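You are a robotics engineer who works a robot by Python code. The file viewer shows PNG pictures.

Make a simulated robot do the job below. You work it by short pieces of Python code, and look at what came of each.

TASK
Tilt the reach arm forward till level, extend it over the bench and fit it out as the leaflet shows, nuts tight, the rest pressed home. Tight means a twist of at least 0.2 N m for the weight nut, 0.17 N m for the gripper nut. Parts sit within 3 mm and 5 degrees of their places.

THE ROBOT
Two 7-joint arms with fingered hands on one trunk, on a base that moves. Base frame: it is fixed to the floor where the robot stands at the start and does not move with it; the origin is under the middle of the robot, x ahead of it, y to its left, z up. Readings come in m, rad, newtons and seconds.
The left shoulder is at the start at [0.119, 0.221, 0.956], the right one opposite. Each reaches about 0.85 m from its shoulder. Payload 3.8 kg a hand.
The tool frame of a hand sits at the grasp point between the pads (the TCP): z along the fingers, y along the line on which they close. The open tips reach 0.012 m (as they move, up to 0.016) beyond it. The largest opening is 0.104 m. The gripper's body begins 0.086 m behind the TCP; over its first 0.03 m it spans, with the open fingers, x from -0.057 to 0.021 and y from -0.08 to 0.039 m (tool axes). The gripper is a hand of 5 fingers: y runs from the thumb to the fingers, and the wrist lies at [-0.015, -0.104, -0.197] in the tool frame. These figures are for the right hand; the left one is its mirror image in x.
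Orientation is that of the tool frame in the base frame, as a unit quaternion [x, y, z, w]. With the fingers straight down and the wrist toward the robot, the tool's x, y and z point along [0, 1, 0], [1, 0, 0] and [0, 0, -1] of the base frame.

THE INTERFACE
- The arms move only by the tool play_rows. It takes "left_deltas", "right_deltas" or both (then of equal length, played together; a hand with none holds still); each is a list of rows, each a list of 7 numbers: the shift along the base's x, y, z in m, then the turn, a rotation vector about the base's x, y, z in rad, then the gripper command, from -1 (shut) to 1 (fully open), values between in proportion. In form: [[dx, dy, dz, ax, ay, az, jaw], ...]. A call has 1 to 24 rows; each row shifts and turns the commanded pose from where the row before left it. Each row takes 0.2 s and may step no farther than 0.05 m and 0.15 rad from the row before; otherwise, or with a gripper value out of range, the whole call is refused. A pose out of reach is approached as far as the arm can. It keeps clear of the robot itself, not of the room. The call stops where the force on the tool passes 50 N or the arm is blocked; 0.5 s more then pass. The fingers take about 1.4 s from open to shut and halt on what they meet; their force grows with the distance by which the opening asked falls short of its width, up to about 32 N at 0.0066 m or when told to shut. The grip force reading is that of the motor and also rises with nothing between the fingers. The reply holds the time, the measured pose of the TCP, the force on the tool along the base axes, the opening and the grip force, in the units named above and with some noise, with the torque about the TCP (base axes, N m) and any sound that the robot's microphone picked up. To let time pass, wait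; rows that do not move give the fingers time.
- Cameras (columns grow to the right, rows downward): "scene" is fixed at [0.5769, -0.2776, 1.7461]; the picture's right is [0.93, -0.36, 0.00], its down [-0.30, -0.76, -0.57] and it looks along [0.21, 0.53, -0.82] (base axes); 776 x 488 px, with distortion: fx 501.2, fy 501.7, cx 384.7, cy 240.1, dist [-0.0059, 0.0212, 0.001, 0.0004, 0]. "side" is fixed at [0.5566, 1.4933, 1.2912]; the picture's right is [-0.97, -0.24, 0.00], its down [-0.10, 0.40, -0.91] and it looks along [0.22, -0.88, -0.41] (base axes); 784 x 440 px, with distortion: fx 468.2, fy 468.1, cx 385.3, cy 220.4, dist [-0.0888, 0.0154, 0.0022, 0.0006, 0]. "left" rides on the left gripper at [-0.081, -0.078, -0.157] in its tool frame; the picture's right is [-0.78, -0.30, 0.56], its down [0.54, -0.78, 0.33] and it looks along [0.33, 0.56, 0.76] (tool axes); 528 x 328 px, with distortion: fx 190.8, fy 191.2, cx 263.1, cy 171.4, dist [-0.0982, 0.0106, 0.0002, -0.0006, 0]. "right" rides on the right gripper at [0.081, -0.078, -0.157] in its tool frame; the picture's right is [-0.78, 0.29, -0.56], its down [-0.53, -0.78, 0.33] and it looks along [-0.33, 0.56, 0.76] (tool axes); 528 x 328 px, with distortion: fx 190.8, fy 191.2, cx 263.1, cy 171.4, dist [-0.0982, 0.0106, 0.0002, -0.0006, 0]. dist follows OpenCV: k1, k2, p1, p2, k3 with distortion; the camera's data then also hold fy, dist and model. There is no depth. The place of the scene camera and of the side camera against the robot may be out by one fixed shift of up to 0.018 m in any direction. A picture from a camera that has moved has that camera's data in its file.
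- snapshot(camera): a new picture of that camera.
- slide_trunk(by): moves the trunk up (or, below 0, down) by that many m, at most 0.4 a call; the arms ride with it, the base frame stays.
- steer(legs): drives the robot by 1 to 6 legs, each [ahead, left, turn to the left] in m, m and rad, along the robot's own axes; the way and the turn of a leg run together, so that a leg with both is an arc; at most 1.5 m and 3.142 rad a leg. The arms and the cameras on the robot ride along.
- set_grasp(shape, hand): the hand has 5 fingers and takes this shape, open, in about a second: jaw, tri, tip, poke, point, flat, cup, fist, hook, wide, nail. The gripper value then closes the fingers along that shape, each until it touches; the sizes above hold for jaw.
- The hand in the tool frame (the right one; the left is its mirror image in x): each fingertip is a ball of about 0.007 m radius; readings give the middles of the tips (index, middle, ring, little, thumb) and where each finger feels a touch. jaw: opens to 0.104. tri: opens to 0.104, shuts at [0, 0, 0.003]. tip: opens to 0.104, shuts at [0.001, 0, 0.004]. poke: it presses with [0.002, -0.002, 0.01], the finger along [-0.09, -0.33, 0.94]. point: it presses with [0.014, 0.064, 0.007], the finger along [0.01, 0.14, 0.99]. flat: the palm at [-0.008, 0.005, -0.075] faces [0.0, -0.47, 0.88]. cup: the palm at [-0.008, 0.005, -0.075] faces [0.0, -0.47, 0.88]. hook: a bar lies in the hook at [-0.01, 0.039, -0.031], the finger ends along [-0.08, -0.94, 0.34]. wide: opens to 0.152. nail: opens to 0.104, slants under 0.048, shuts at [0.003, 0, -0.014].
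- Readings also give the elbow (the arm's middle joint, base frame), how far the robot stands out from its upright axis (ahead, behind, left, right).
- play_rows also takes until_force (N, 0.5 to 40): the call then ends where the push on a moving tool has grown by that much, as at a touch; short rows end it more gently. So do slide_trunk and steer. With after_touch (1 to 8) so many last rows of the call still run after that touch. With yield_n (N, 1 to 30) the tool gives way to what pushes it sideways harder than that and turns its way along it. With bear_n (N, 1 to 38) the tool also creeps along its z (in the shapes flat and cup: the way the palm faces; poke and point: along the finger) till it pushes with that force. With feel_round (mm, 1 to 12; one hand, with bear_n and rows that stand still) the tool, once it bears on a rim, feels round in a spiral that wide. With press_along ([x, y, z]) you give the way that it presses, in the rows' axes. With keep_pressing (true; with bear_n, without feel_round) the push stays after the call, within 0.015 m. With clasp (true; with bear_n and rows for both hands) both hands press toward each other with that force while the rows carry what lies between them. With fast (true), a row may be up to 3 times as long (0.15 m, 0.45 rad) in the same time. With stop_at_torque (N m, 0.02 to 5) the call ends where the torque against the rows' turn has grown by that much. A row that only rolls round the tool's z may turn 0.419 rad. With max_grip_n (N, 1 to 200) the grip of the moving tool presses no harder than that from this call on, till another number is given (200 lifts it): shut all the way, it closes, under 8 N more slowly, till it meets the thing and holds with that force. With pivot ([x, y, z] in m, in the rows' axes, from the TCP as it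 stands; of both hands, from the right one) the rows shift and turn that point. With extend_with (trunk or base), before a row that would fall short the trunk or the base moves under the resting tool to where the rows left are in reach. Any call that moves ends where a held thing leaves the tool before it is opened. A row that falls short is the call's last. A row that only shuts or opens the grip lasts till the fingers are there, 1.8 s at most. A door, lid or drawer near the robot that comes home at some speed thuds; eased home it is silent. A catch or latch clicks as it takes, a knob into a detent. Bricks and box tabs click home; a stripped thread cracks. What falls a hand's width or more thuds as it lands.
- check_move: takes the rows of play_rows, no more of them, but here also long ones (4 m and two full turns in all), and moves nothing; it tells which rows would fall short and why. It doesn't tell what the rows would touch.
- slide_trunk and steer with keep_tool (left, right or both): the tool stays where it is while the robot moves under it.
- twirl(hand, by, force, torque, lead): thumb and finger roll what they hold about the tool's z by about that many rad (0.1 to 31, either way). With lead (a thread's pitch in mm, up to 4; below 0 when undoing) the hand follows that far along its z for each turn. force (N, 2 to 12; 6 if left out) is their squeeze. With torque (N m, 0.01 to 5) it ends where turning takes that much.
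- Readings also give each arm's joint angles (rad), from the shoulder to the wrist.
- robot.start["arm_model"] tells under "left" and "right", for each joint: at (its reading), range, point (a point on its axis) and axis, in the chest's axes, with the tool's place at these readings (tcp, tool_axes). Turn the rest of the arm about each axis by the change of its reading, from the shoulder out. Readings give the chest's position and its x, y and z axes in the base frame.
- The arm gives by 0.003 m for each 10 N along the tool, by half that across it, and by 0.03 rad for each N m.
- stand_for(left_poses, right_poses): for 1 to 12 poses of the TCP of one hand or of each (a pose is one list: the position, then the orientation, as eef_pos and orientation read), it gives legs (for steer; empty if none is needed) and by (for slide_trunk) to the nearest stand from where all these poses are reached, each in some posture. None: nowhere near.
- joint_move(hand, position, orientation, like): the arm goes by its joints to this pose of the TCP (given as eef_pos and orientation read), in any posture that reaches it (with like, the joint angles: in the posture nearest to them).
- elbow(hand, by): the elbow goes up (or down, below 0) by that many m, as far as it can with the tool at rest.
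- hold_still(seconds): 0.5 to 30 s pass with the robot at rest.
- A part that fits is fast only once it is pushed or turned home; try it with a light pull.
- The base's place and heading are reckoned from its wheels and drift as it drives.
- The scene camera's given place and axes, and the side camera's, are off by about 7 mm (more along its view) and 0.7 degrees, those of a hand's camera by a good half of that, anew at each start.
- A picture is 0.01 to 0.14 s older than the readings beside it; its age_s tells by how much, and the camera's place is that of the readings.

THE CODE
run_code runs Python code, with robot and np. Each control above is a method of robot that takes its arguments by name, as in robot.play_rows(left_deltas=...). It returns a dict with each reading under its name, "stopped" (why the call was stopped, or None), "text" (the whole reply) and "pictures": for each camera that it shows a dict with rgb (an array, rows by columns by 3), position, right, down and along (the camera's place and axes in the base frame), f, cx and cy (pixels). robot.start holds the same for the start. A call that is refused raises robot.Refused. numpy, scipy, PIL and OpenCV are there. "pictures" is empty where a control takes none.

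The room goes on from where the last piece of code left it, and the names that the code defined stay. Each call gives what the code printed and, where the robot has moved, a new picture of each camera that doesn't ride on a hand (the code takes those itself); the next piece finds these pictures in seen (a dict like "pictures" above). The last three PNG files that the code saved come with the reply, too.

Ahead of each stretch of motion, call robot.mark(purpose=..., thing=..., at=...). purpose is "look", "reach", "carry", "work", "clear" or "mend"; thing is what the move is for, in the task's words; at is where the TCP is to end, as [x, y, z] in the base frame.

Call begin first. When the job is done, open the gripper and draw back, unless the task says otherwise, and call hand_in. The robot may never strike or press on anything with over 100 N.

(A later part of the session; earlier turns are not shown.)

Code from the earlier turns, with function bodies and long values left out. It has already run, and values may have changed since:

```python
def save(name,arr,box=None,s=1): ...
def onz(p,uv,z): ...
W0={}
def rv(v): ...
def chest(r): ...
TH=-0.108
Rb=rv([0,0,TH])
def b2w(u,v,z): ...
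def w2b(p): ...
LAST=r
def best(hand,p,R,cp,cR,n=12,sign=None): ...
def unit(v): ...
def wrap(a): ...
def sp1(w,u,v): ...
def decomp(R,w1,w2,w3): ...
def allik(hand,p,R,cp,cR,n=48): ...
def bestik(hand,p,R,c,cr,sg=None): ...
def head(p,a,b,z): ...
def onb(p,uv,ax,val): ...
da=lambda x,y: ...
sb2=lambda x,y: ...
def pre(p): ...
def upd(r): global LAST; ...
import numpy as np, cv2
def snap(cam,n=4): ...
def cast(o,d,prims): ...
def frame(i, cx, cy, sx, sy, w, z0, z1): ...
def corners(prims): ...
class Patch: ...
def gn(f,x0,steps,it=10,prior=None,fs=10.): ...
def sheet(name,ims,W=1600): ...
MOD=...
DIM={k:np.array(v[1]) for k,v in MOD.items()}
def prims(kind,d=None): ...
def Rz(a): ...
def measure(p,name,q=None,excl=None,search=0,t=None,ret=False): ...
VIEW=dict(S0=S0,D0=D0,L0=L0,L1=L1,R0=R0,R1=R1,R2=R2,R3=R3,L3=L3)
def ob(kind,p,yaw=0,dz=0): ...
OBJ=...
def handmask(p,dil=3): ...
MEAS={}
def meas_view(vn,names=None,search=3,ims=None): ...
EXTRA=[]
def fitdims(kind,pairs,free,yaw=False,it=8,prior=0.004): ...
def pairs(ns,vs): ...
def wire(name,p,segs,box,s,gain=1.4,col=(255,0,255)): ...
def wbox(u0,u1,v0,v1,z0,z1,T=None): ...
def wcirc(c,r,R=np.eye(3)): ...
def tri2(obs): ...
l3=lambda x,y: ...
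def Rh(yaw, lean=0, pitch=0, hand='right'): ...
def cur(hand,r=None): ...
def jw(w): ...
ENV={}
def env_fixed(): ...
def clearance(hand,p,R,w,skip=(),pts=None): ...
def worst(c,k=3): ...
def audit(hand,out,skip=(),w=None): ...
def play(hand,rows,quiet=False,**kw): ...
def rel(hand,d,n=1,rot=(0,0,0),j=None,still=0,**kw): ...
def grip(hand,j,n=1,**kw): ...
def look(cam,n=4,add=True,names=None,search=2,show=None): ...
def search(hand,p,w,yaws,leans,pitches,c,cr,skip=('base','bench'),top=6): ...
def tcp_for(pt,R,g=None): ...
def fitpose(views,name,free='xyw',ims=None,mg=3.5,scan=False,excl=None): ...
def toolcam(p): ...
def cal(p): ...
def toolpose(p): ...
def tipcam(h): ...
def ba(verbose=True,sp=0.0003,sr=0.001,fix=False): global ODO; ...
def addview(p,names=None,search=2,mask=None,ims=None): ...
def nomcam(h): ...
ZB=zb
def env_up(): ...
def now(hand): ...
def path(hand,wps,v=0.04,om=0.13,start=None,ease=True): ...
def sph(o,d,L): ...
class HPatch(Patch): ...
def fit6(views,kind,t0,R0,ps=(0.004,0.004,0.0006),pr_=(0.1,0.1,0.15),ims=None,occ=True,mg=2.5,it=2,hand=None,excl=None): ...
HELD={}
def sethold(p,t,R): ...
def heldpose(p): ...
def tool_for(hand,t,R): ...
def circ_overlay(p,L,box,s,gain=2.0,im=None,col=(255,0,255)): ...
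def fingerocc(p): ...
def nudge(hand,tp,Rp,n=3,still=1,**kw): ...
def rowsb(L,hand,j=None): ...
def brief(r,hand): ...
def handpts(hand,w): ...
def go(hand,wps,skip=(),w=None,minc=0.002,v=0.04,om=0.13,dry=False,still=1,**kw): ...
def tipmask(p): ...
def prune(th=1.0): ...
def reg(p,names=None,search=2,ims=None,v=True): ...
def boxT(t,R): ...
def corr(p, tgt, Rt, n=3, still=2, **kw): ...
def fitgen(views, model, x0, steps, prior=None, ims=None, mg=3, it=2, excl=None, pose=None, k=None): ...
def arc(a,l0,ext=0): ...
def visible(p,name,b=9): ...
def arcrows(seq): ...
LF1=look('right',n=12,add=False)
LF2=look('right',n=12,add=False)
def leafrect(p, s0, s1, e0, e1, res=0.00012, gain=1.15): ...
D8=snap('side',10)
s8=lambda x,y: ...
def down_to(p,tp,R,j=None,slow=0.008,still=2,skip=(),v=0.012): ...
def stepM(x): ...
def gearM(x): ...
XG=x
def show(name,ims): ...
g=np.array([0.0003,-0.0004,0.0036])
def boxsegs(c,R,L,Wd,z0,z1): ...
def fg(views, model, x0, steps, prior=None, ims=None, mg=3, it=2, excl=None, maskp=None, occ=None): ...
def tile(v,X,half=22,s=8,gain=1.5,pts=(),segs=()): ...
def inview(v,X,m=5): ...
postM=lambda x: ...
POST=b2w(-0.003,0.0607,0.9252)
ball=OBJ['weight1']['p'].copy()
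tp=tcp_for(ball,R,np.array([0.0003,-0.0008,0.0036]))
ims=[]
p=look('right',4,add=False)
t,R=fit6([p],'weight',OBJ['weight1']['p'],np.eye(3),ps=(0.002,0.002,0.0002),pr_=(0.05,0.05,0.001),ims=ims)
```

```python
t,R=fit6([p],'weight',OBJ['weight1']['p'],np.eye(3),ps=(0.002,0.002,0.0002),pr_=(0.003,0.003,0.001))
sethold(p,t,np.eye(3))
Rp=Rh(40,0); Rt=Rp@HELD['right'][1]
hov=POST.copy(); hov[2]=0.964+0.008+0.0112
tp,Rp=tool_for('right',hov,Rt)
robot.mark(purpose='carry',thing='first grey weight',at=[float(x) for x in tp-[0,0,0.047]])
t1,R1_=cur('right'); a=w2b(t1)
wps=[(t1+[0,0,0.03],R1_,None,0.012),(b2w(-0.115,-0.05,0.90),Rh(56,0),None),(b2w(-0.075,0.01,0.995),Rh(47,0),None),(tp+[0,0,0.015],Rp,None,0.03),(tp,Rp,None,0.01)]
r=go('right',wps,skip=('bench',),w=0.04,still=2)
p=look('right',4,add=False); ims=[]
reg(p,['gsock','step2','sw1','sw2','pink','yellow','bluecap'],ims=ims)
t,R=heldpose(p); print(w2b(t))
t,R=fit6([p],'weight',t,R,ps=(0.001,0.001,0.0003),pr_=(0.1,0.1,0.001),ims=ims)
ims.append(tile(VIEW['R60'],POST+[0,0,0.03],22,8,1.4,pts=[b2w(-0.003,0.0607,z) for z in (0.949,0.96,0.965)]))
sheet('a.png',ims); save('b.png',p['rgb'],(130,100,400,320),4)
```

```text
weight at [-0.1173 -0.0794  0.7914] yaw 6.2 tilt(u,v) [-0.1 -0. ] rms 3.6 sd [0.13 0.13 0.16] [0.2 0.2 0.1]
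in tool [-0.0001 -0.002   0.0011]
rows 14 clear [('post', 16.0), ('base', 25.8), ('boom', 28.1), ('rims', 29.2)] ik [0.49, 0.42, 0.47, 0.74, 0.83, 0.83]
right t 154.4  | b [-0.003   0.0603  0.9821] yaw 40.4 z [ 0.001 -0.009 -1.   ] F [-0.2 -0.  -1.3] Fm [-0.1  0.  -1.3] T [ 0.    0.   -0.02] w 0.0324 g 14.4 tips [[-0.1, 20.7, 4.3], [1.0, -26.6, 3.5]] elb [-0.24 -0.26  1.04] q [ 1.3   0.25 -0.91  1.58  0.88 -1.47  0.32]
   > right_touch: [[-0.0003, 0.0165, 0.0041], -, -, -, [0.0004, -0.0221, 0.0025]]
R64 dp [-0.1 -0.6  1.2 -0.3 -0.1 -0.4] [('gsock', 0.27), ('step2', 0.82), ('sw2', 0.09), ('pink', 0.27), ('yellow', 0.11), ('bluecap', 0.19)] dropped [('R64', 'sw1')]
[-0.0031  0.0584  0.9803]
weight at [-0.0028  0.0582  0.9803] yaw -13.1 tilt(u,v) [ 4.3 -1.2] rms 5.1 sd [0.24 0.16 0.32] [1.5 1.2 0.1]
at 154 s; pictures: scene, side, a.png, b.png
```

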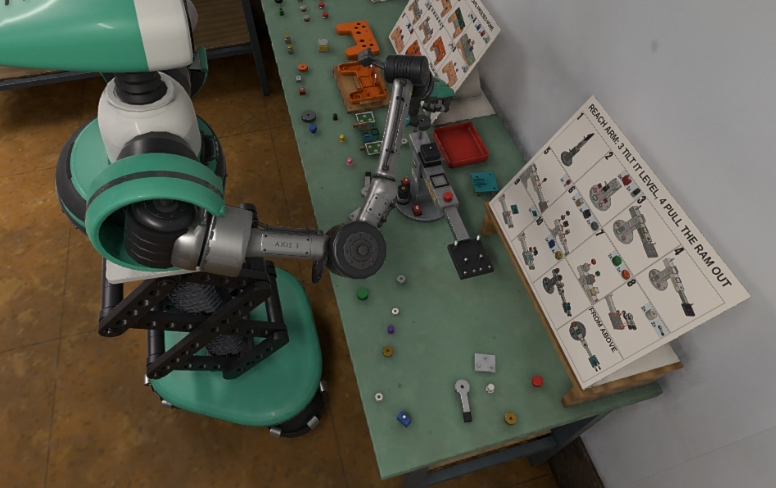

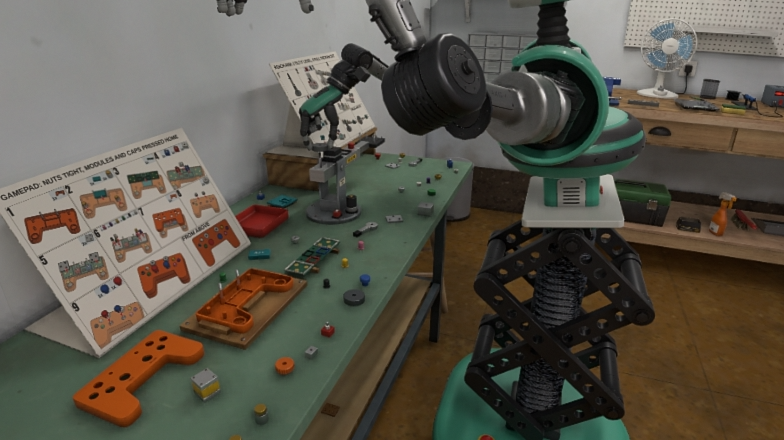

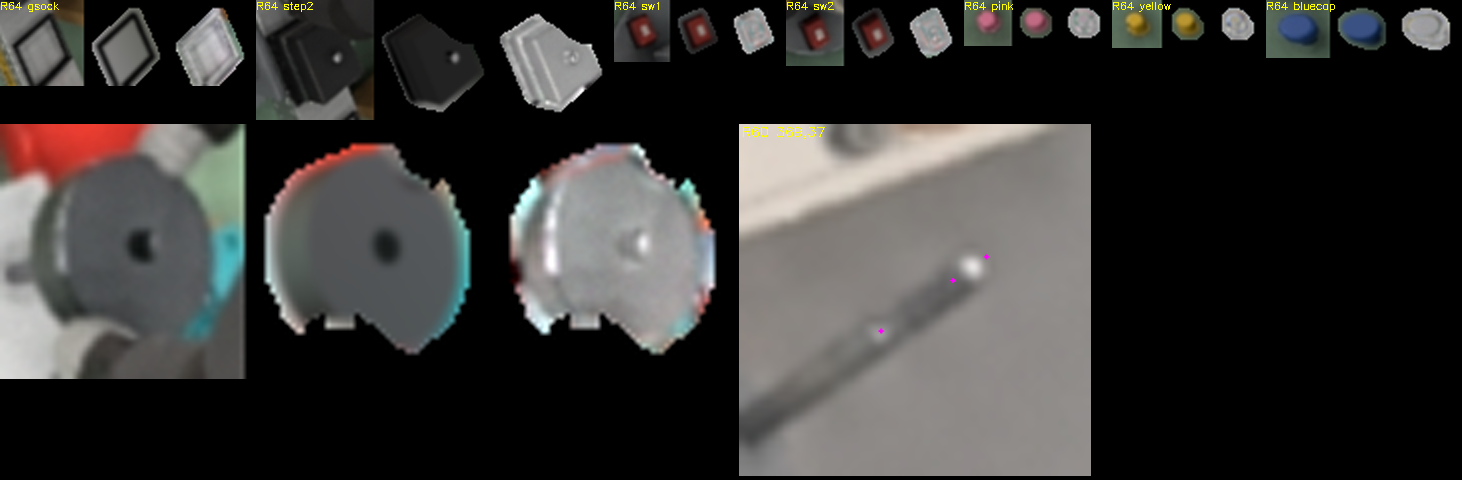

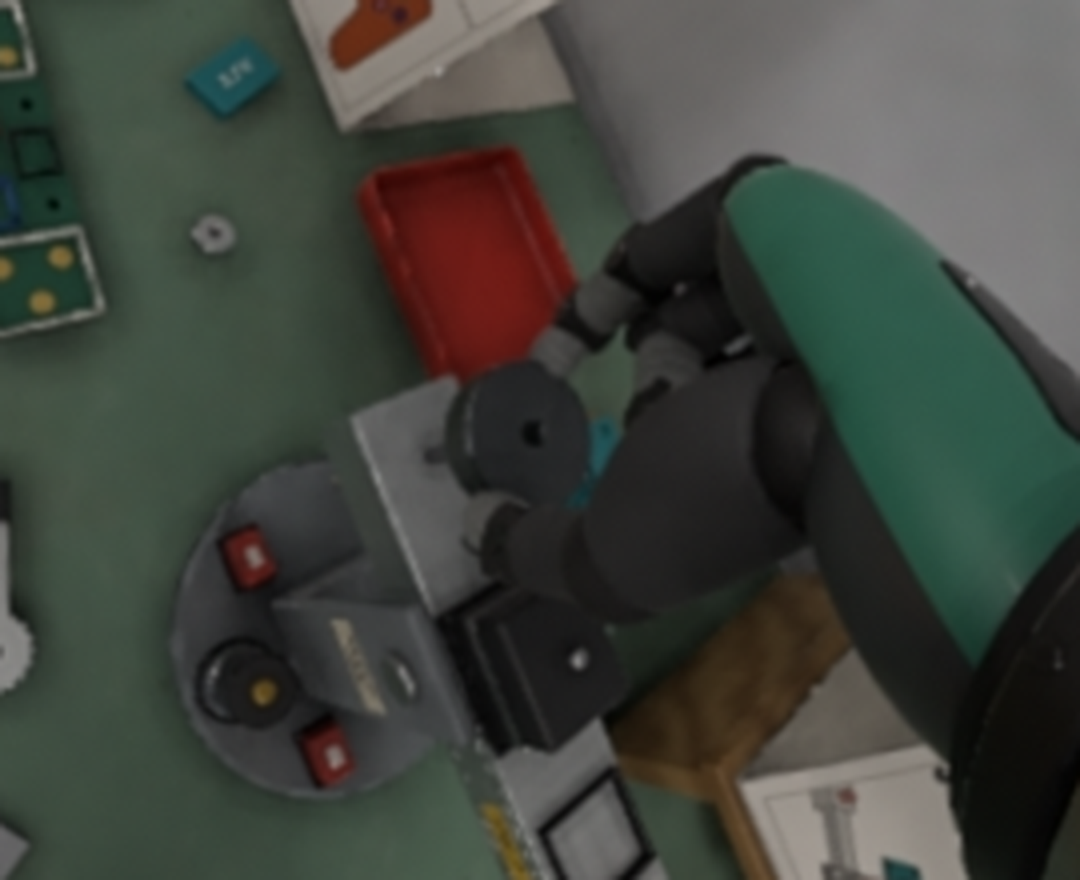

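```python
t,R=heldpose(p)
d=POST-t; print(Rb.T@d)
tg=POST.copy(); tg[2]=0.9785
r=corr(p,tg,Rt,n=1,still=1)
p=look('right',4,add=False); reg(p,['gsock','sw1','sw2','pink','yellow','bluecap'])
t,R=heldpose(p); print(w2b(t),w2b(POST))
```

```text
[ 0.0001  0.0023 -0.0551]
corr [ 0.1  2.3 -1.8] [ 0.4  0.1 -0.4]
right t 154.8  | b [-0.0033  0.0644  0.9801] yaw 40.0 z [ 0.002 -0.001 -1.   ] F [-0.2 -0.1 -0.6]  T [-0.    0.03 -0.02] w 0.0324 g 14.4 tips [[-0.1, 20.7, 4.3], [1.0, -26.6, 3.5]] elb [-0.24 -0.26  1.03] q [ 1.29  0.25 -0.91  1.58  0.87 -1.46  0.33]
   > right_touch: [[0.0, 0.0174, 0.0037], -, -, -, [-0.0001, -0.0219, 0.002]]
R65 dp [-0.1  0.7 -0.4  0.4  0.1  0.1] [('gsock', 0.05), ('sw2', 0.12), ('pink', 0.21), ('yellow', 0.14), ('bluecap', 0.2)] dropped [('R65', 'sw1')]
[-0.0031  0.0612  0.9793] [-0.003   0.0607  0.9252]
at 155 s; pictures: scene, side
```

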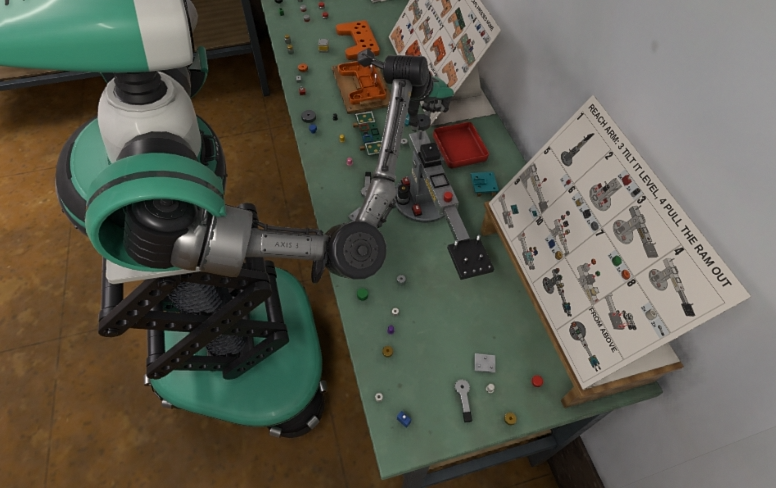

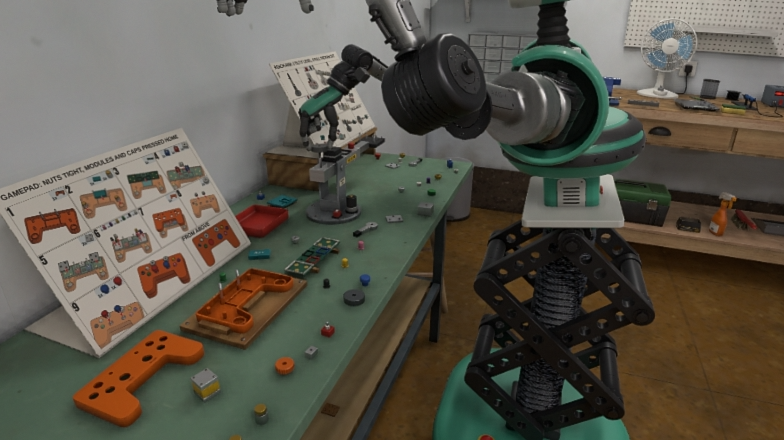

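```python
r=play('right',rowsb([[0,-0.0003,-0.002]]+[[0,0,-0.002]]*4+[[0,0,-0.005]]*6+[[0,0,-0.002]]*4,'right'),until_force=3.5)
p=look('right',4,add=False); reg(p,['gsock','sw2','pink','yellow','bluecap'])
t,R=heldpose(p); print(w2b(t),w2b(POST))
save('b.png',p['rgb'],(190,140,340,280),6)
```

```text
right t 157.8 STOP stopped in row 12 (right hand): the force on the tool changed by as much as was asked; the | b [-0.0027  0.063   0.9425] yaw 40.1 z [-0.005  0.004 -1.   ] F [-0.9 -0.9 -1.6]  T [ 0.01  0.02 -0.01] w 0.0327 g 14.0 tips [[-0.1, 20.7, 4.3], [0.2, -27.0, 3.2]] elb [-0.24 -0.27  1.02] q [ 1.24  0.27 -0.95  1.58  0.84 -1.39  0.33]
   > right_touch: [[0.0012, 0.0174, 0.0041], -, -, -, [-0.0001, -0.0222, 0.0023]]
R66 dp [ 0.8  0.1  0.3  0.1 -0.5  0.4] [('sw2', 0.09), ('pink', 0.27), ('yellow', 0.22)] dropped []
[-0.0027  0.0613  0.9416] [-0.003   0.0607  0.9252]
at 158 s; pictures: scene, side, b.png
```

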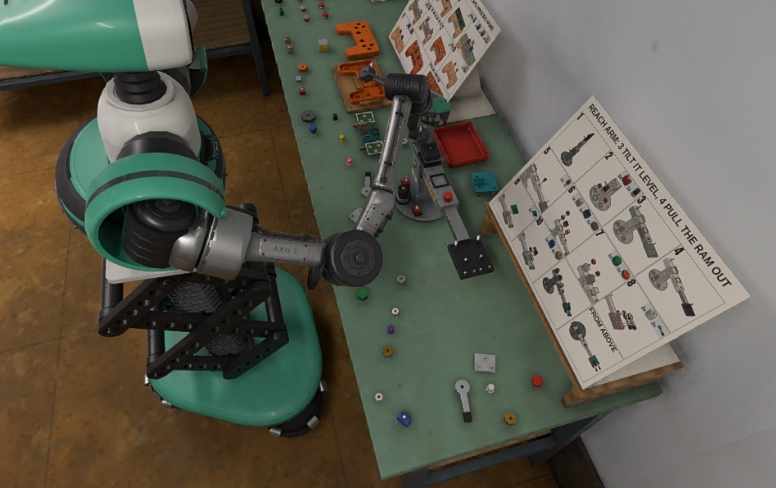

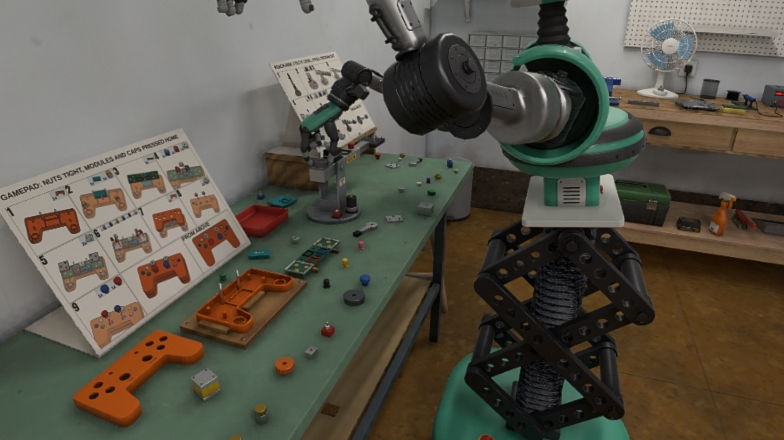

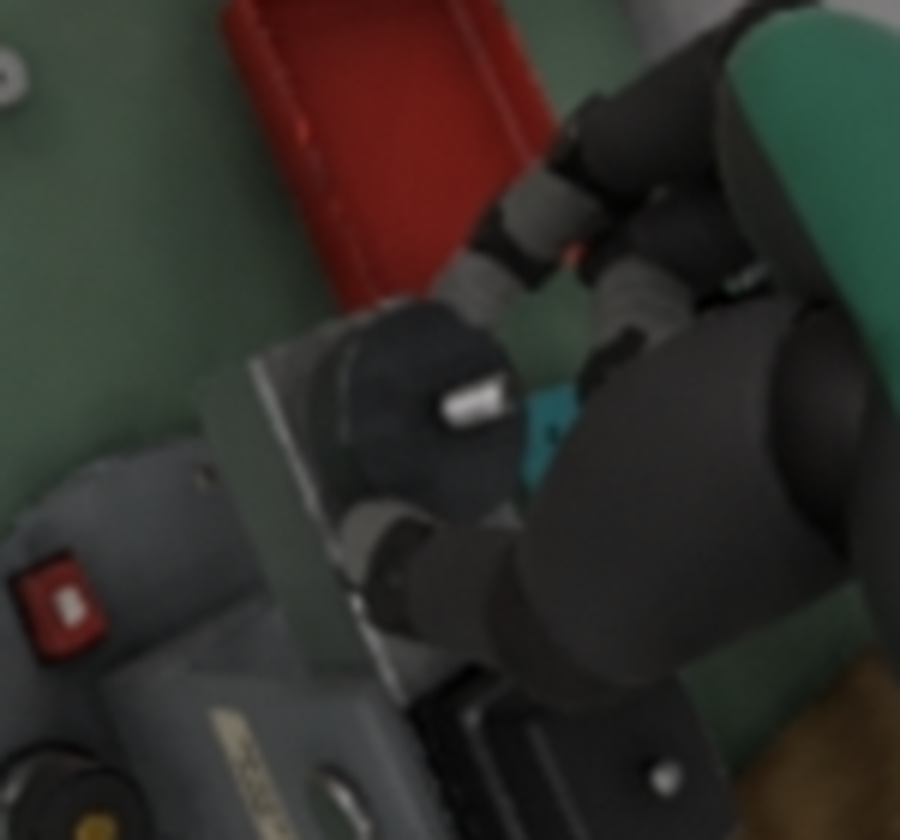

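```python
r=play('right',rowsb([[-0.0002,-0.0003,-0.002]]+[[0,0,-0.002]]*4,'right'),until_force=5)
p=look('right',4,add=False); reg(p,['sw2','pink','yellow'])
t,R=heldpose(p); print(w2b(t),w2b(POST))
save('b.png',p['rgb'],(190,140,340,280),6)
```

```text
right t 159.6 STOP stopped in row 5 (right hand): the force on the tool changed by as much as was asked; the  | b [-0.0017  0.0652  0.9372] yaw 40.0 z [ 0.002  0.01  -1.   ] F [0.  0.  1.1]  T [ 0.05 -0.03 -0.02] w 0.0329 g 14.1 tips [[-0.1, 20.7, 4.3], [0.8, -28.2, 1.9]] elb [-0.25 -0.27  1.01] q [ 1.22  0.28 -0.95  1.59  0.83 -1.37  0.33]
   > right_touch: [[0.0008, 0.0173, 0.0052], -, -, -, [0.0003, -0.0232, 0.0038]]
R67 dp [-0.4 -0.7  0.3 -0.5  0.2 -0.1] [('sw2', 0.09), ('pink', 0.18), ('yellow', 0.11)] dropped []
[-0.003   0.0615  0.936 ] [-0.003   0.0607  0.9252]
at 160 s; pictures: scene, side, b.png
```

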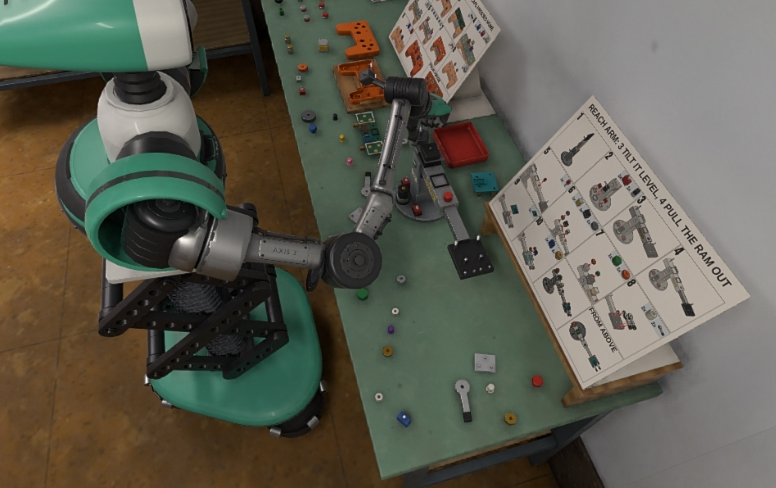

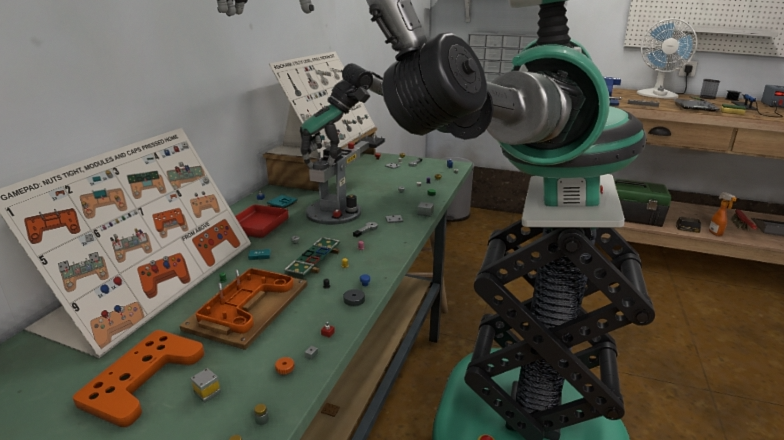

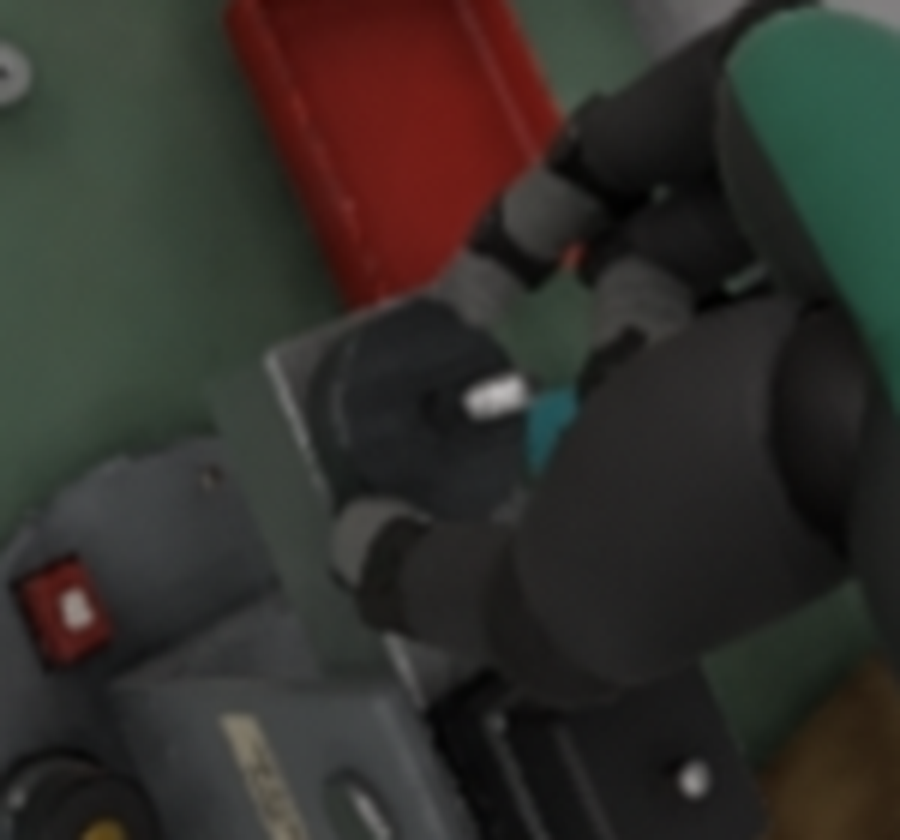

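```python
print(type(LF1),type(LF2))
for nm,l in (('a.png',LF1),('b.png',LF2)):
    save(nm,l['rgb'],None,3)
print(OBJ['gearbox'],XG)
vs=[v for k,v in VIEW.items() if v['cam']!='right' and inview(v,OBJ['gearbox']['p'])]+[D8]
sheet('c.png',[tile(v,OBJ['gearbox']['p']-[0,0,0.013],22,8,1.4) for v in vs])
```

```text
<class 'dict'> <class 'dict'>
{'kind': 'gear', 'p': array([0.9235, 1.0627, 0.8102]), 'yaw': np.float64(-0.463930073817149), 'sd': array([0.0006, 0.0009, 0.0006])} [-0.1139  0.6485  0.8094 -0.3559  0.0293  0.0277  0.0238]
at 160 s; pictures: a.png, b.png, c.png
```

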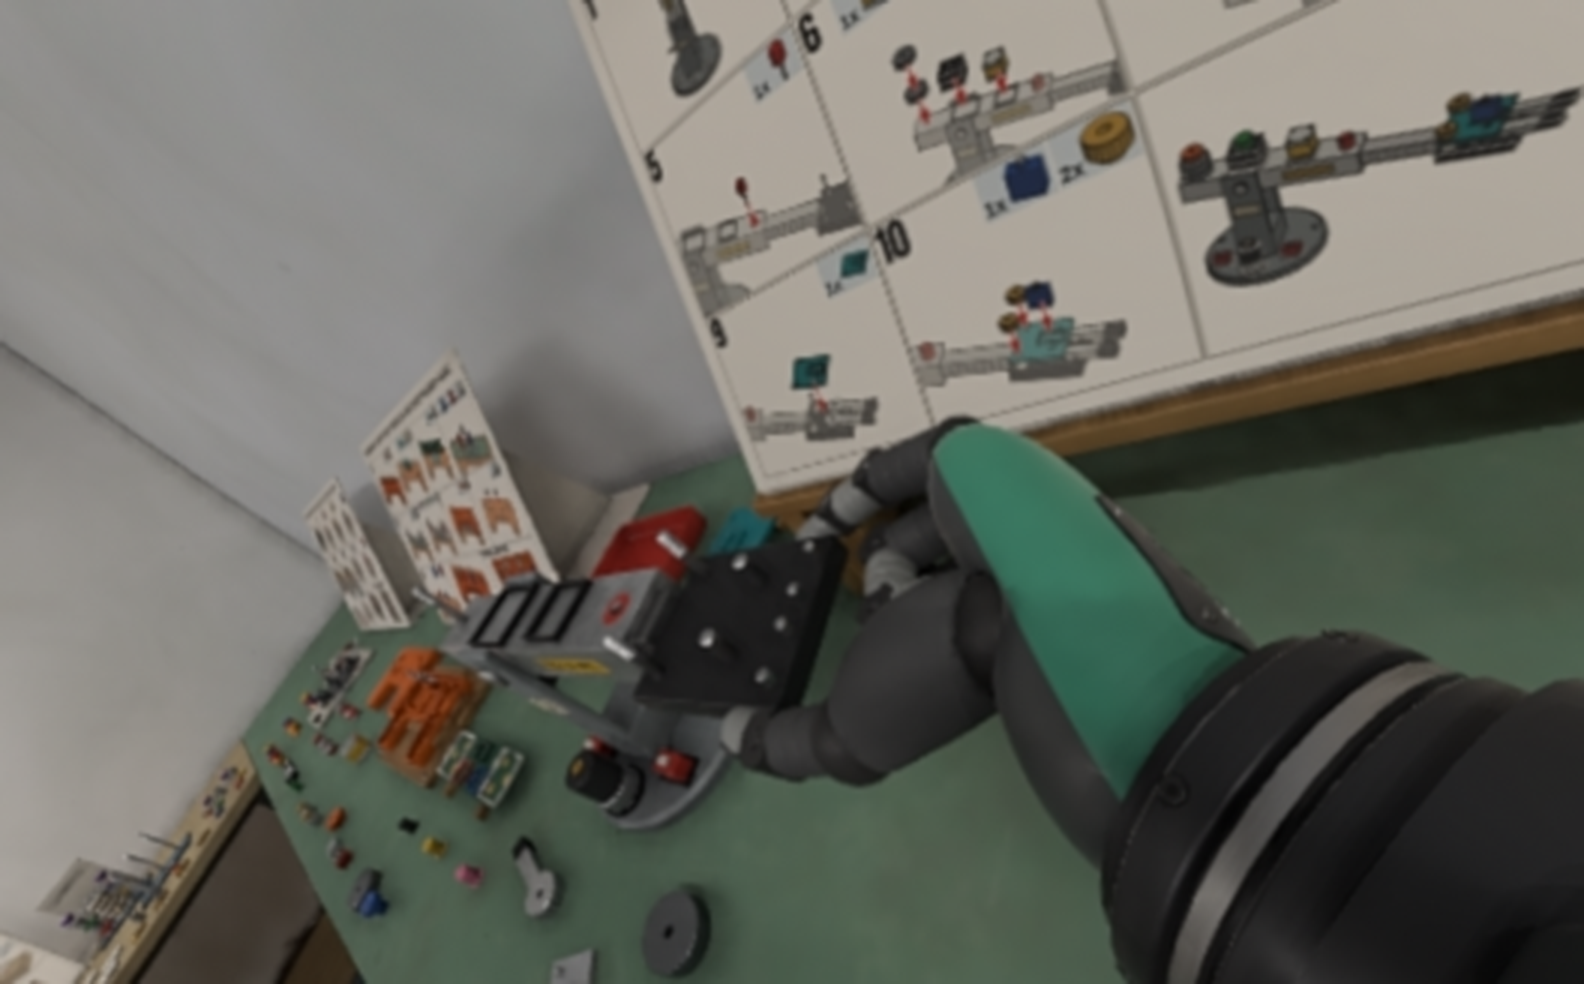

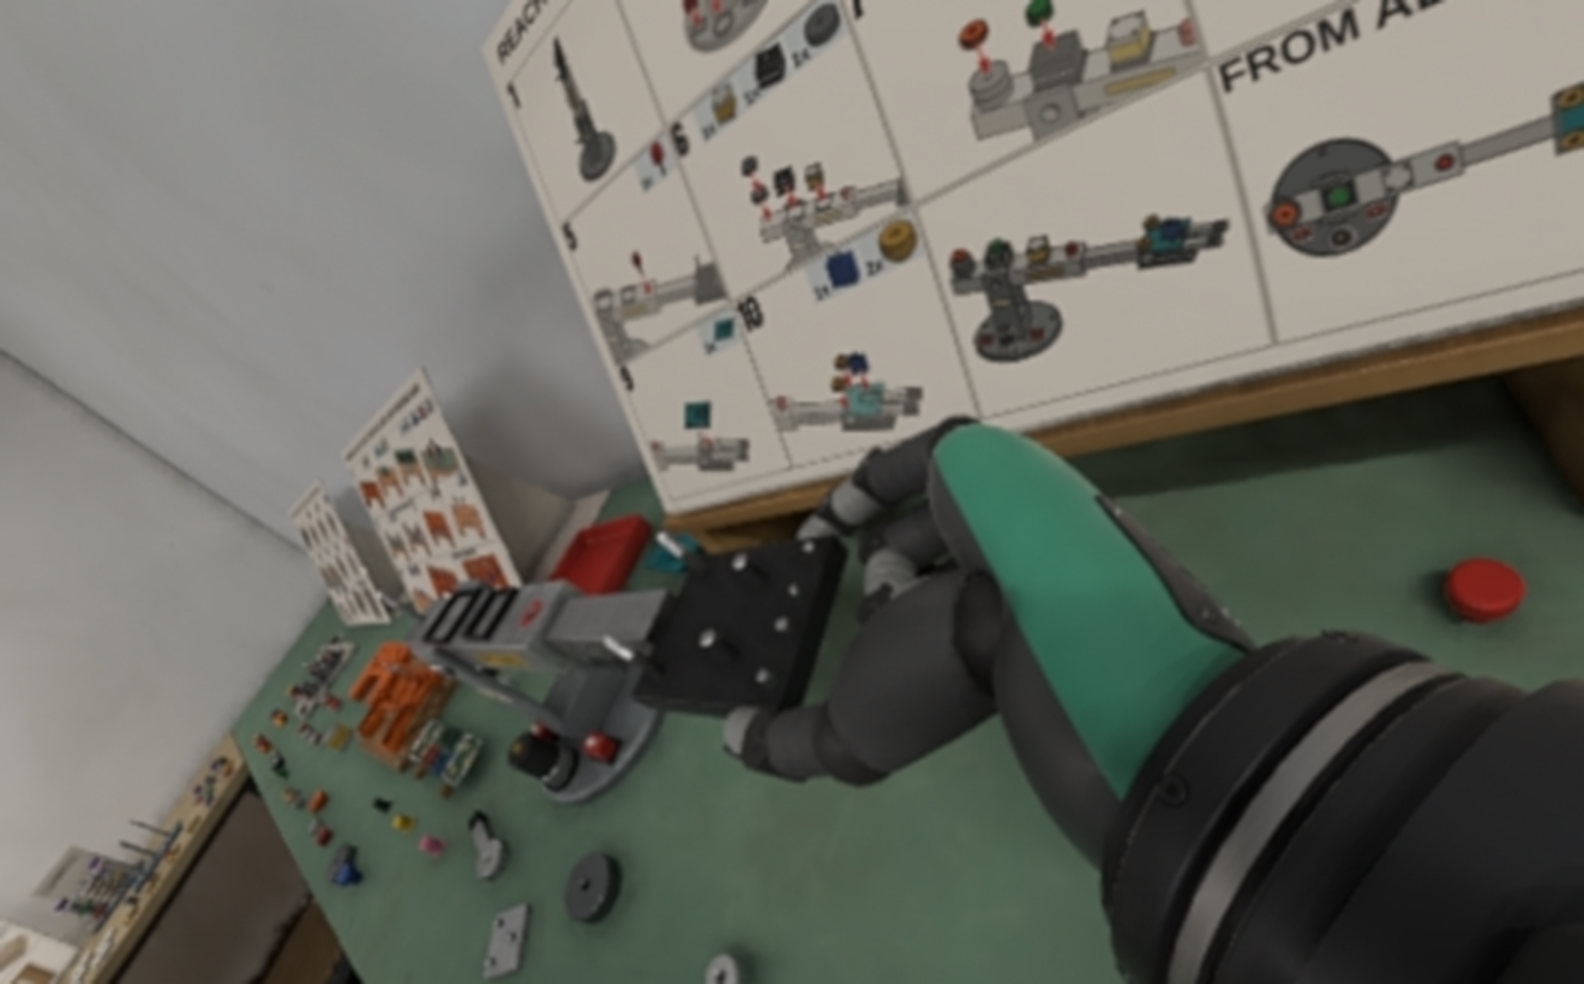

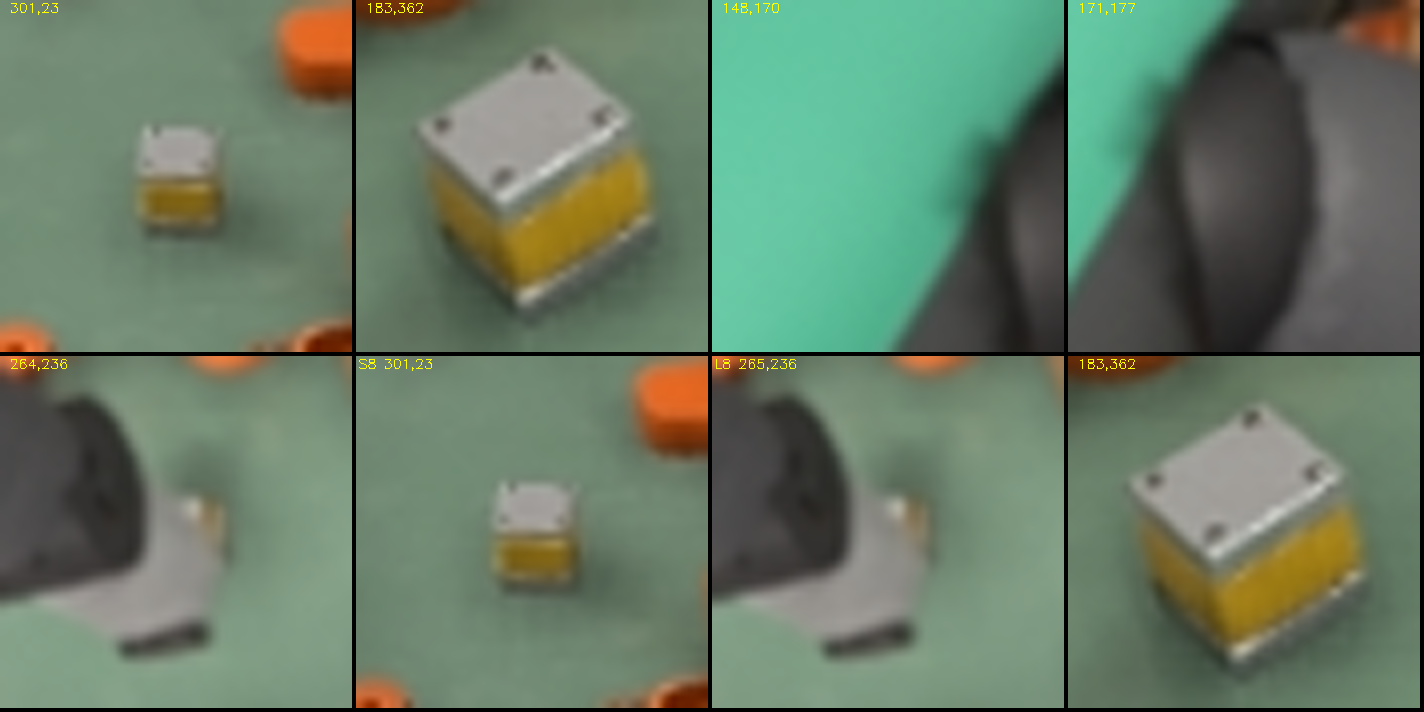

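```python
def gear_pr(d):
    L,Wd,Hh,c1,c2,so=d
    return [('box',0,0,0,L,Wd,-c1,0),('box',2,0,0,L-0.0006,Wd-0.0006,-Hh+c2,-c1),('box',3,0,0,L,Wd,-Hh,-Hh+c2)]+[('cyl',1,a*(L/2-so),b*(Wd/2-so),0.0016,0,0.0004,0,1) for a in(-1,1) for b in(-1,1)]
D9=look('side',6,add=False); S9=look('scene',6,add=False)
gm=lambda x:(gear_pr(x[4:]),Rz(TH+x[3]),b2w(*x[:3]))
ims=[]
XG2=fg([D9,S9],gm,[-0.114,0.6485,0.8094,-0.356,0.028,0.028,0.028,0.004,0.004,0.0035],[.0003]*3+[.02]+[.0003]*6,ims=ims,prior=[.005,.005,.005,.2,.003,.003,.003,.002,.002,.002])
print(np.degrees(XG2[3]))
sheet('a.png',ims)
c,cr=chest(LAST)
gs=OBJ['gsock']['p']
for nm,pt in [('gear',b2w(-0.114,0.6485,0.80)),('gsock',gs+[0,0,0.015]),('w2',OBJ['weight2']['p']),('orange',OBJ['orange']['p']),('post',POST+[0,0,0.02])]:
    print(nm,[(y,round(float(bestik('left',pt,Rh(y,0,0,'left'),c,cr,-1)[0]),2)) for y in (-110,-90,-70,-45,-20,0,20,45,70)])
print(w2b(cur('left')[0]),cur('left')[1].T@Rb)
print({n:np.round(w2b(o['p']),3).tolist() for n,o in OBJ.items() if not o.get('gone')})
print(W0)
```

```text
x [-0.1139  0.6476  0.8107 -0.3387  0.0271  0.0278  0.0275  0.0076  0.0042  0.0038] sd [0.12 0.12 0.18 6.25 0.17 0.15 0.4  0.31 0.42 0.15] rms 5.2
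-19.40501875751368
gear [(-110, -1.0), (-90, -1.0), (-70, -1.0), (-45, -1.0), (-20, 0.91), (0, 1.11), (20, 1.07), (45, 1.01), (70, 0.95)]
gsock [(-110, 0.46), (-90, 0.63), (-70, 0.72), (-45, 0.75), (-20, 0.68), (0, 0.58), (20, 0.45), (45, 0.27), (70, 0.05)]
w2 [(-110, 0.69), (-90, 0.63), (-70, 0.52), (-45, 0.36), (-20, 0.21), (0, 0.11), (20, 0.05), (45, 0.05), (70, 0.13)]
orange [(-110, 0.35), (-90, 0.48), (-70, 0.61), (-45, 0.71), (-20, 0.8), (0, 0.74), (20, 0.61), (45, 0.53), (70, 0.53)]
post [(-110, 0.6), (-90, 0.81), (-70, 0.98), (-45, 0.81), (-20, 0.71), (0, 0.71), (20, 0.59), (45, 0.49), (70, 0.37)]
[-0.1311  0.4188  1.2875] [[-0.0089  1.      0.    ]
 [ 1.      0.0089  0.    ]
 [ 0.      0.     -1.    ]]
{'weight2': [-0.219, 0.357, 0.792], 'green': [-0.213, -0.218, 0.792], 'spacer1': [-0.158, -0.276, 0.79], 'spacer2': [-0.238, -0.438, 0.789], 'brass1': [-0.197, -0.356, 0.792], 'brass2': [-0.016, -0.542, 0.792], 'orange': [-0.196, 0.566, 0.795], 'greynut': [-0.124, -0.207, 0.794], 'bluecap': [-0.217, 0.3, 0.798], 'redcap': [0.061, -0.492, 0.797], 'greynut2': [0.003, 0.191, 0.794], 'purple': [-0.178, -0.312, 0.796], 'pink': [-0.15, 0.163, 0.796], 'yellow': [-0.15, 0.249, 0.796], 'white': [-0.029, -0.479, 0.795], 'servo': [-0.204, -0.492, 0.798], 'sw2': [-0.036, -0.041, 0.806], 'sw1': [-0.033, 0.051, 0.796], 'motor2': [-0.056, 0.003, 0.835], 'gsock': [-0.004, -0.071, 0.929], 'ssock': [-0.003, -0.005, 0.929], 'pin2': [-0.004, -0.121, 0.941], 'gearbox': [-0.115, 0.648, 0.81], 'step2': [-0.004, -0.005, 0.954]}
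{'weight1': array([0.8519, 0.3358, 0.7891]), 'weight2': array([0.7963, 0.7852, 0.7896]), 'motor': array([0.7931, 0.4828, 0.8211]), 'green': array([0.739 , 0.2081, 0.7876]), 'orange': array([0.8425, 0.9923, 0.7919]), 'gearbox': array([0.9339, 1.0652, 0.8078]), 'pin': array([0.7331, 0.3478, 0.8159]), 'brass2': array([ 0.9013, -0.1382,  0.7883]), 'brass1': array([0.7403, 0.0678, 0.7885]), 'ring': array([0.921 , 0.4115, 0.7938]), 'sock1': array([0.9463, 0.4535, 0.7932]), 'sock2': array([0.9368, 0.3653, 0.7931]), 'stepper': array([0.7707, 0.2607, 0.8089]), 'greynut': array([0.8299, 0.2091, 0.7907]), 'spacer1': array([0.7884, 0.1438, 0.7867]), 'spacer2': array([ 0.6906, -0.0101,  0.7855]), 'red1': array([0.7301, 0.024 , 0.7928]), 'red2': array([0.8509, 0.0154, 0.7922]), 'servo': array([ 0.7174, -0.0667,  0.8034]), 'finger2': array([ 0.8465, -0.0511,  0.7842]), 'finger1': array([0.8495, 0.4706, 0.7874]), 'teal': array([1.1313, 0.3879, 0.7918]), 'corner': array([ 0.6461, -0.141 ,  0.7718]), 'leafBL': array([1.0565, 0.2638, 0.8863]), 'leafBR': array([ 1.0118, -0.1564,  0.8802]), 'leafTL': array([1.2056, 0.2471, 1.1474]), 'leafTR': array([ 1.1595, -0.1731,  1.1456]), 'plateTL': array([0.938 , 0.4068, 1.1343]), 'plateTR': array([1.0044, 0.4003, 1.1318]), 'gp1': array([1.0525, 1.0438, 0.7974]), 'gp2': array([1.0742, 1.1328, 0.7979]), 'bluecap': array([0.7919, 0.727 , 0.7944]), 'gleaf': array([1.1451, 1.0509, 0.7831])}
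at 160 s; pictures: a.png
```

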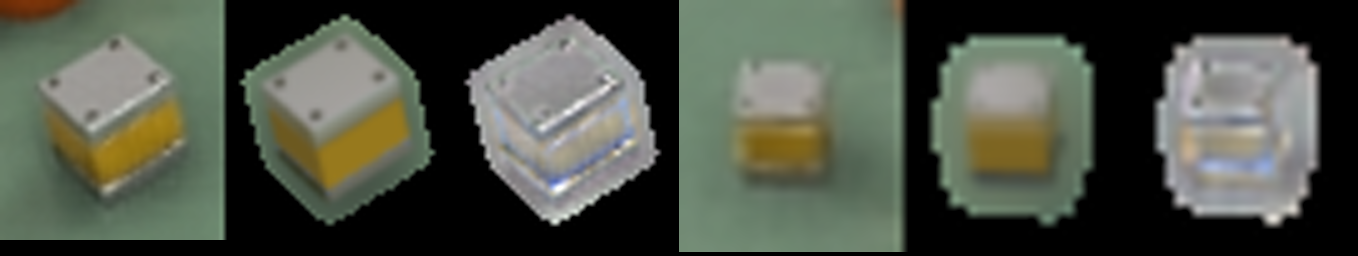

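```python
MEAS.pop(('R60','sw1'),None); OBJ['sw1']['p']=b2w(-0.0355,0.047,0.806); ba(False,sp=0.0005,sr=0.0007); print(w2b(OBJ['sw1']['p']),[k for k in MEAS if k[1]=='sw1'])
OBJ['w1on']=dict(kind='weight',p=POST+[0,0,0.0112],yaw=0.)
t0,R0_=toolpose(p)
robot.mark(purpose='clear',thing='first grey weight',at=[float(x) for x in t0+[0,0,0.05]])
r=play('right',rowsb([[0,0,0]],'right',jw(0.052)),quiet=True)
R=Rh(100,0); ball=OBJ['green']['p'].copy(); ball[2]=ZB+0.009
tp=tcp_for(ball,R,g)
t1,R1_=cur('right')
robot.mark(purpose='reach',thing='green knob',at=[float(x) for x in tp])
wps=[(t1+[0,0,0.045],R1_,None,0.02),(b2w(-0.08,-0.01,0.995),Rh(60,0),None),(b2w(-0.19,-0.19,0.90),Rh(92,0),jw(0.04)),(tp+[0,0,0.03],R,jw(0.036),0.03)]
r=go('right',wps,skip=('w1on','boom','tower'),still=2)
ims=[]
p=look('right',4,add=False); reg(p,['green','spacer1','greynut','purple','pink','yellow'],ims=ims); pR=p
print('err',np.round(Rb.T@(toolpose(p)[0]-tp)*1e3,1),w2b(OBJ['green']['p']))
S9=look('scene',6,add=False)
print([np.round(w2b(onz(cal(S9),uv,0.80)),3) for uv in [(337,27),(346,52),(362,20),(379,52)]])
sheet('a.png',ims); save('b.png',S9['rgb'],(380,100,520,290),6)
```

```text
[-0.0312  0.0559  0.7842] [('R56', 'sw1'), ('R57', 'sw1'), ('R58', 'sw1'), ('R59', 'sw1')]
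rows 16 clear [('post', 3.1), ('step', 18.7), ('rims', 19.4), ('green', 23.6)] ik [0.82, 0.83, 0.53, 0.39, 0.37, 0.42, 0.42]
right t 164.8  | b [-0.2158 -0.219   0.8238] yaw 99.9 z [ 0.007 -0.003 -1.   ] F [-0.   0.3 -0.6] Fm [0.7 0.1 0.1] T [-0.01  0.01  0.01] w 0.0377 g 0.2 tips [[1.4, 24.9, 4.3], [0.1, -26.0, 2.9]] elb [-0.46 -0.49  1.05] q [ 0.3   1.28 -0.39  2.11  1.8  -1.26 -1.21]
R70 dp [-0.3  0.1 -1.  -0.4  0.4  0.2] [('green', 0.14), ('spacer1', 0.17), ('purple', 0.1), ('pink', 0.02), ('yellow', 0.06)] dropped []
err [-0.8 -1.7 30.4] [-0.2135 -0.2178  0.7917]
[array([-0.054,  0.727,  0.8  ]), array([-0.056,  0.593,  0.8  ]), array([0.033, 0.744, 0.8  ]), array([0.041, 0.567, 0.8  ])]
at 165 s; pictures: scene, side, a.png, b.png
```

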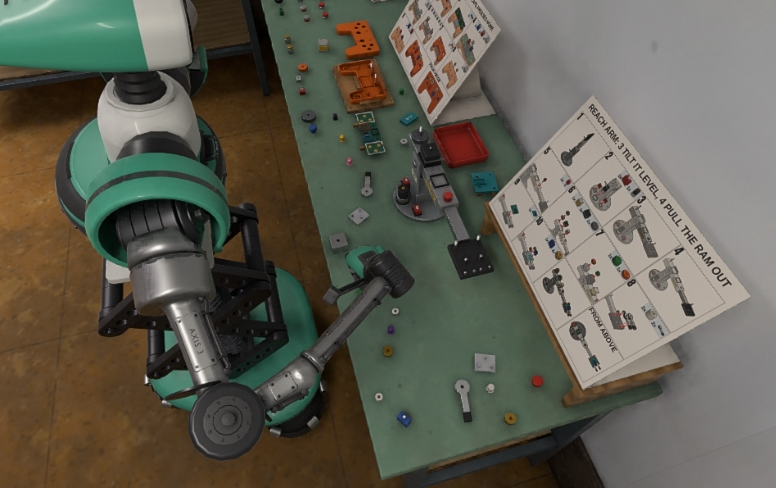

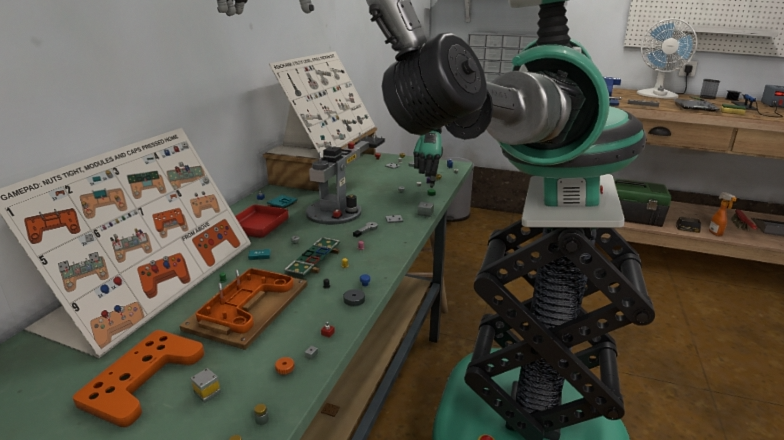

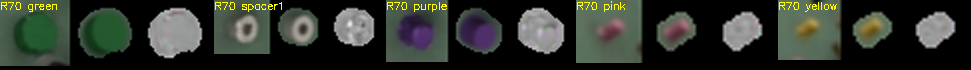

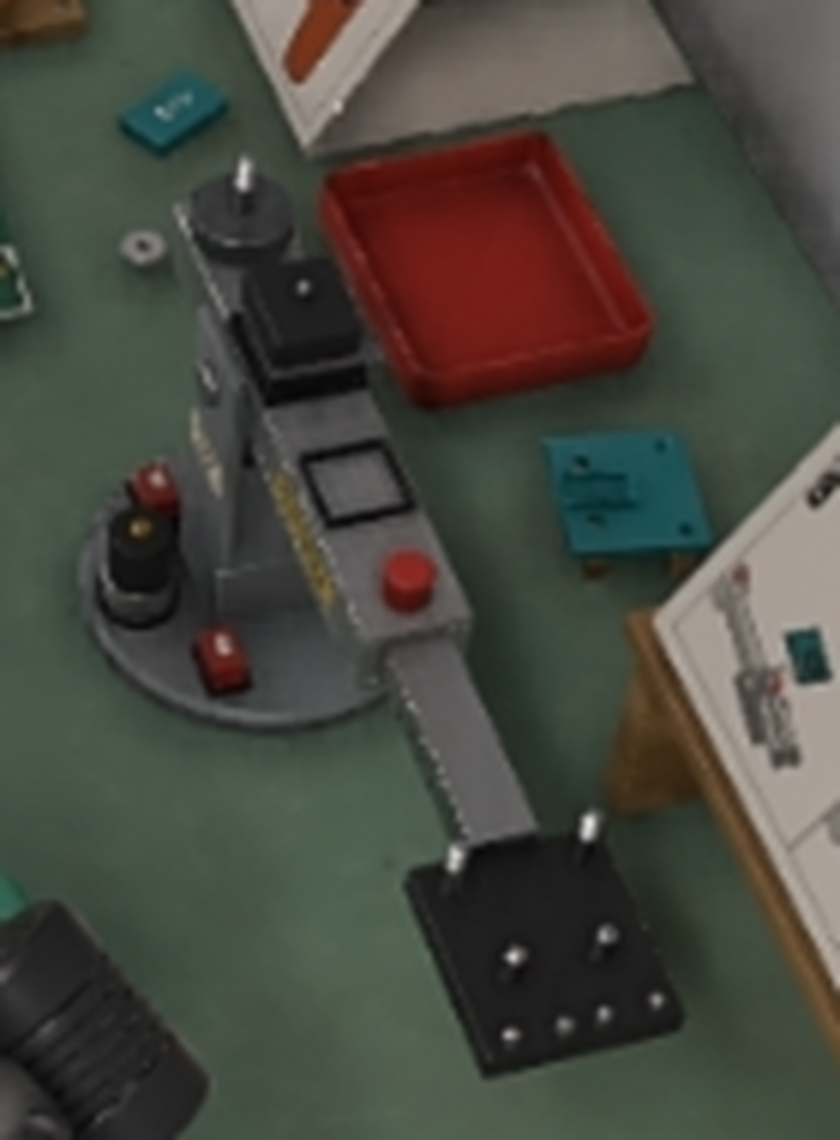

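```python
EXTRA.append(('sw1',0.806,0.0005)); OBJ['sw1']['p']=b2w(-0.0355,0.047,0.806); ba(False,sp=0.0005,sr=0.0007); print(w2b(OBJ['sw1']['p']))
ENV['shell']=(-0.06,0.045,0.56,0.75,0.77,0.812)
MOD['gear']=(gear_pr,None); DIM['gear']=np.array([0.028,0.028,0.028,0.005,0.0045,0.0038])
OBJ['gearbox']['yaw']=TH+np.radians(-19.4)
gl=np.array([-0.0003,-0.0010,0.0036])
R=Rh(-19.4,0,0,'left'); ball=OBJ['gearbox']['p'].copy(); ball[2]=ZB+0.017
tp=tcp_for(ball,R,gl)
robot.mark(purpose='reach',thing='yellow gearbox',at=[float(x) for x in tp])
t1,R1_=cur('left')
wps=[(tp+[0,0,0.13],Rh(-15,0,0,'left'),jw(0.06),0.045),(tp+[0,0,0.04],R,jw(0.046),0.03)]
rows=go('left',wps,still=2,dry=True)
r=upd(robot.set_grasp(shape='tip',hand='left'))
r=go('left',wps,still=2)
ims=[]
p=look('left',4,add=False)
save('b.png',p['rgb'],None,3)
```

```text
[-0.0351  0.047   0.806 ]
rows 14 clear [('gearbox', 21.4), ('shell', 28.6), ('gamepad', 31.0), ('bench', 49.6)] ik [0.48, 0.68, 0.8, 0.84, 0.9, 0.91]
check: every row is in reach
left fingertips at the last pose, as now bent (base frame): [[0.973, 1.033, 0.84], [0.981, 1.048, 0.839], [0.989, 1.062, 0.843], [0.993, 1.077, 0.862], [0.87, 1.089, 0.841]]
rows 14 clear [('gearbox', 21.4), ('shell', 28.6), ('gamepad', 31.0), ('bench', 49.6)] ik [0.48, 0.68, 0.8, 0.84, 0.9, 0.91]
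left t 169.3  | b [-0.1144  0.6482  0.8423] yaw -19.2 z [-0.002 -0.001 -1.   ] F [-0.1  0.1  0.7] Fm [ 0.3 -0.1 -0.2] T [-0.01 -0.02 -0.02] w 0.0461 g 0.0 tips [[-0.3, 28.6, 3.4], [0.1, -31.5, 2.8]] elb [-0.47  0.52  1.12] q [ 1.26  1.52 -1.39  1.04  2.29 -0.94 -1.11]
at 169 s; pictures: scene, side, b.png
```

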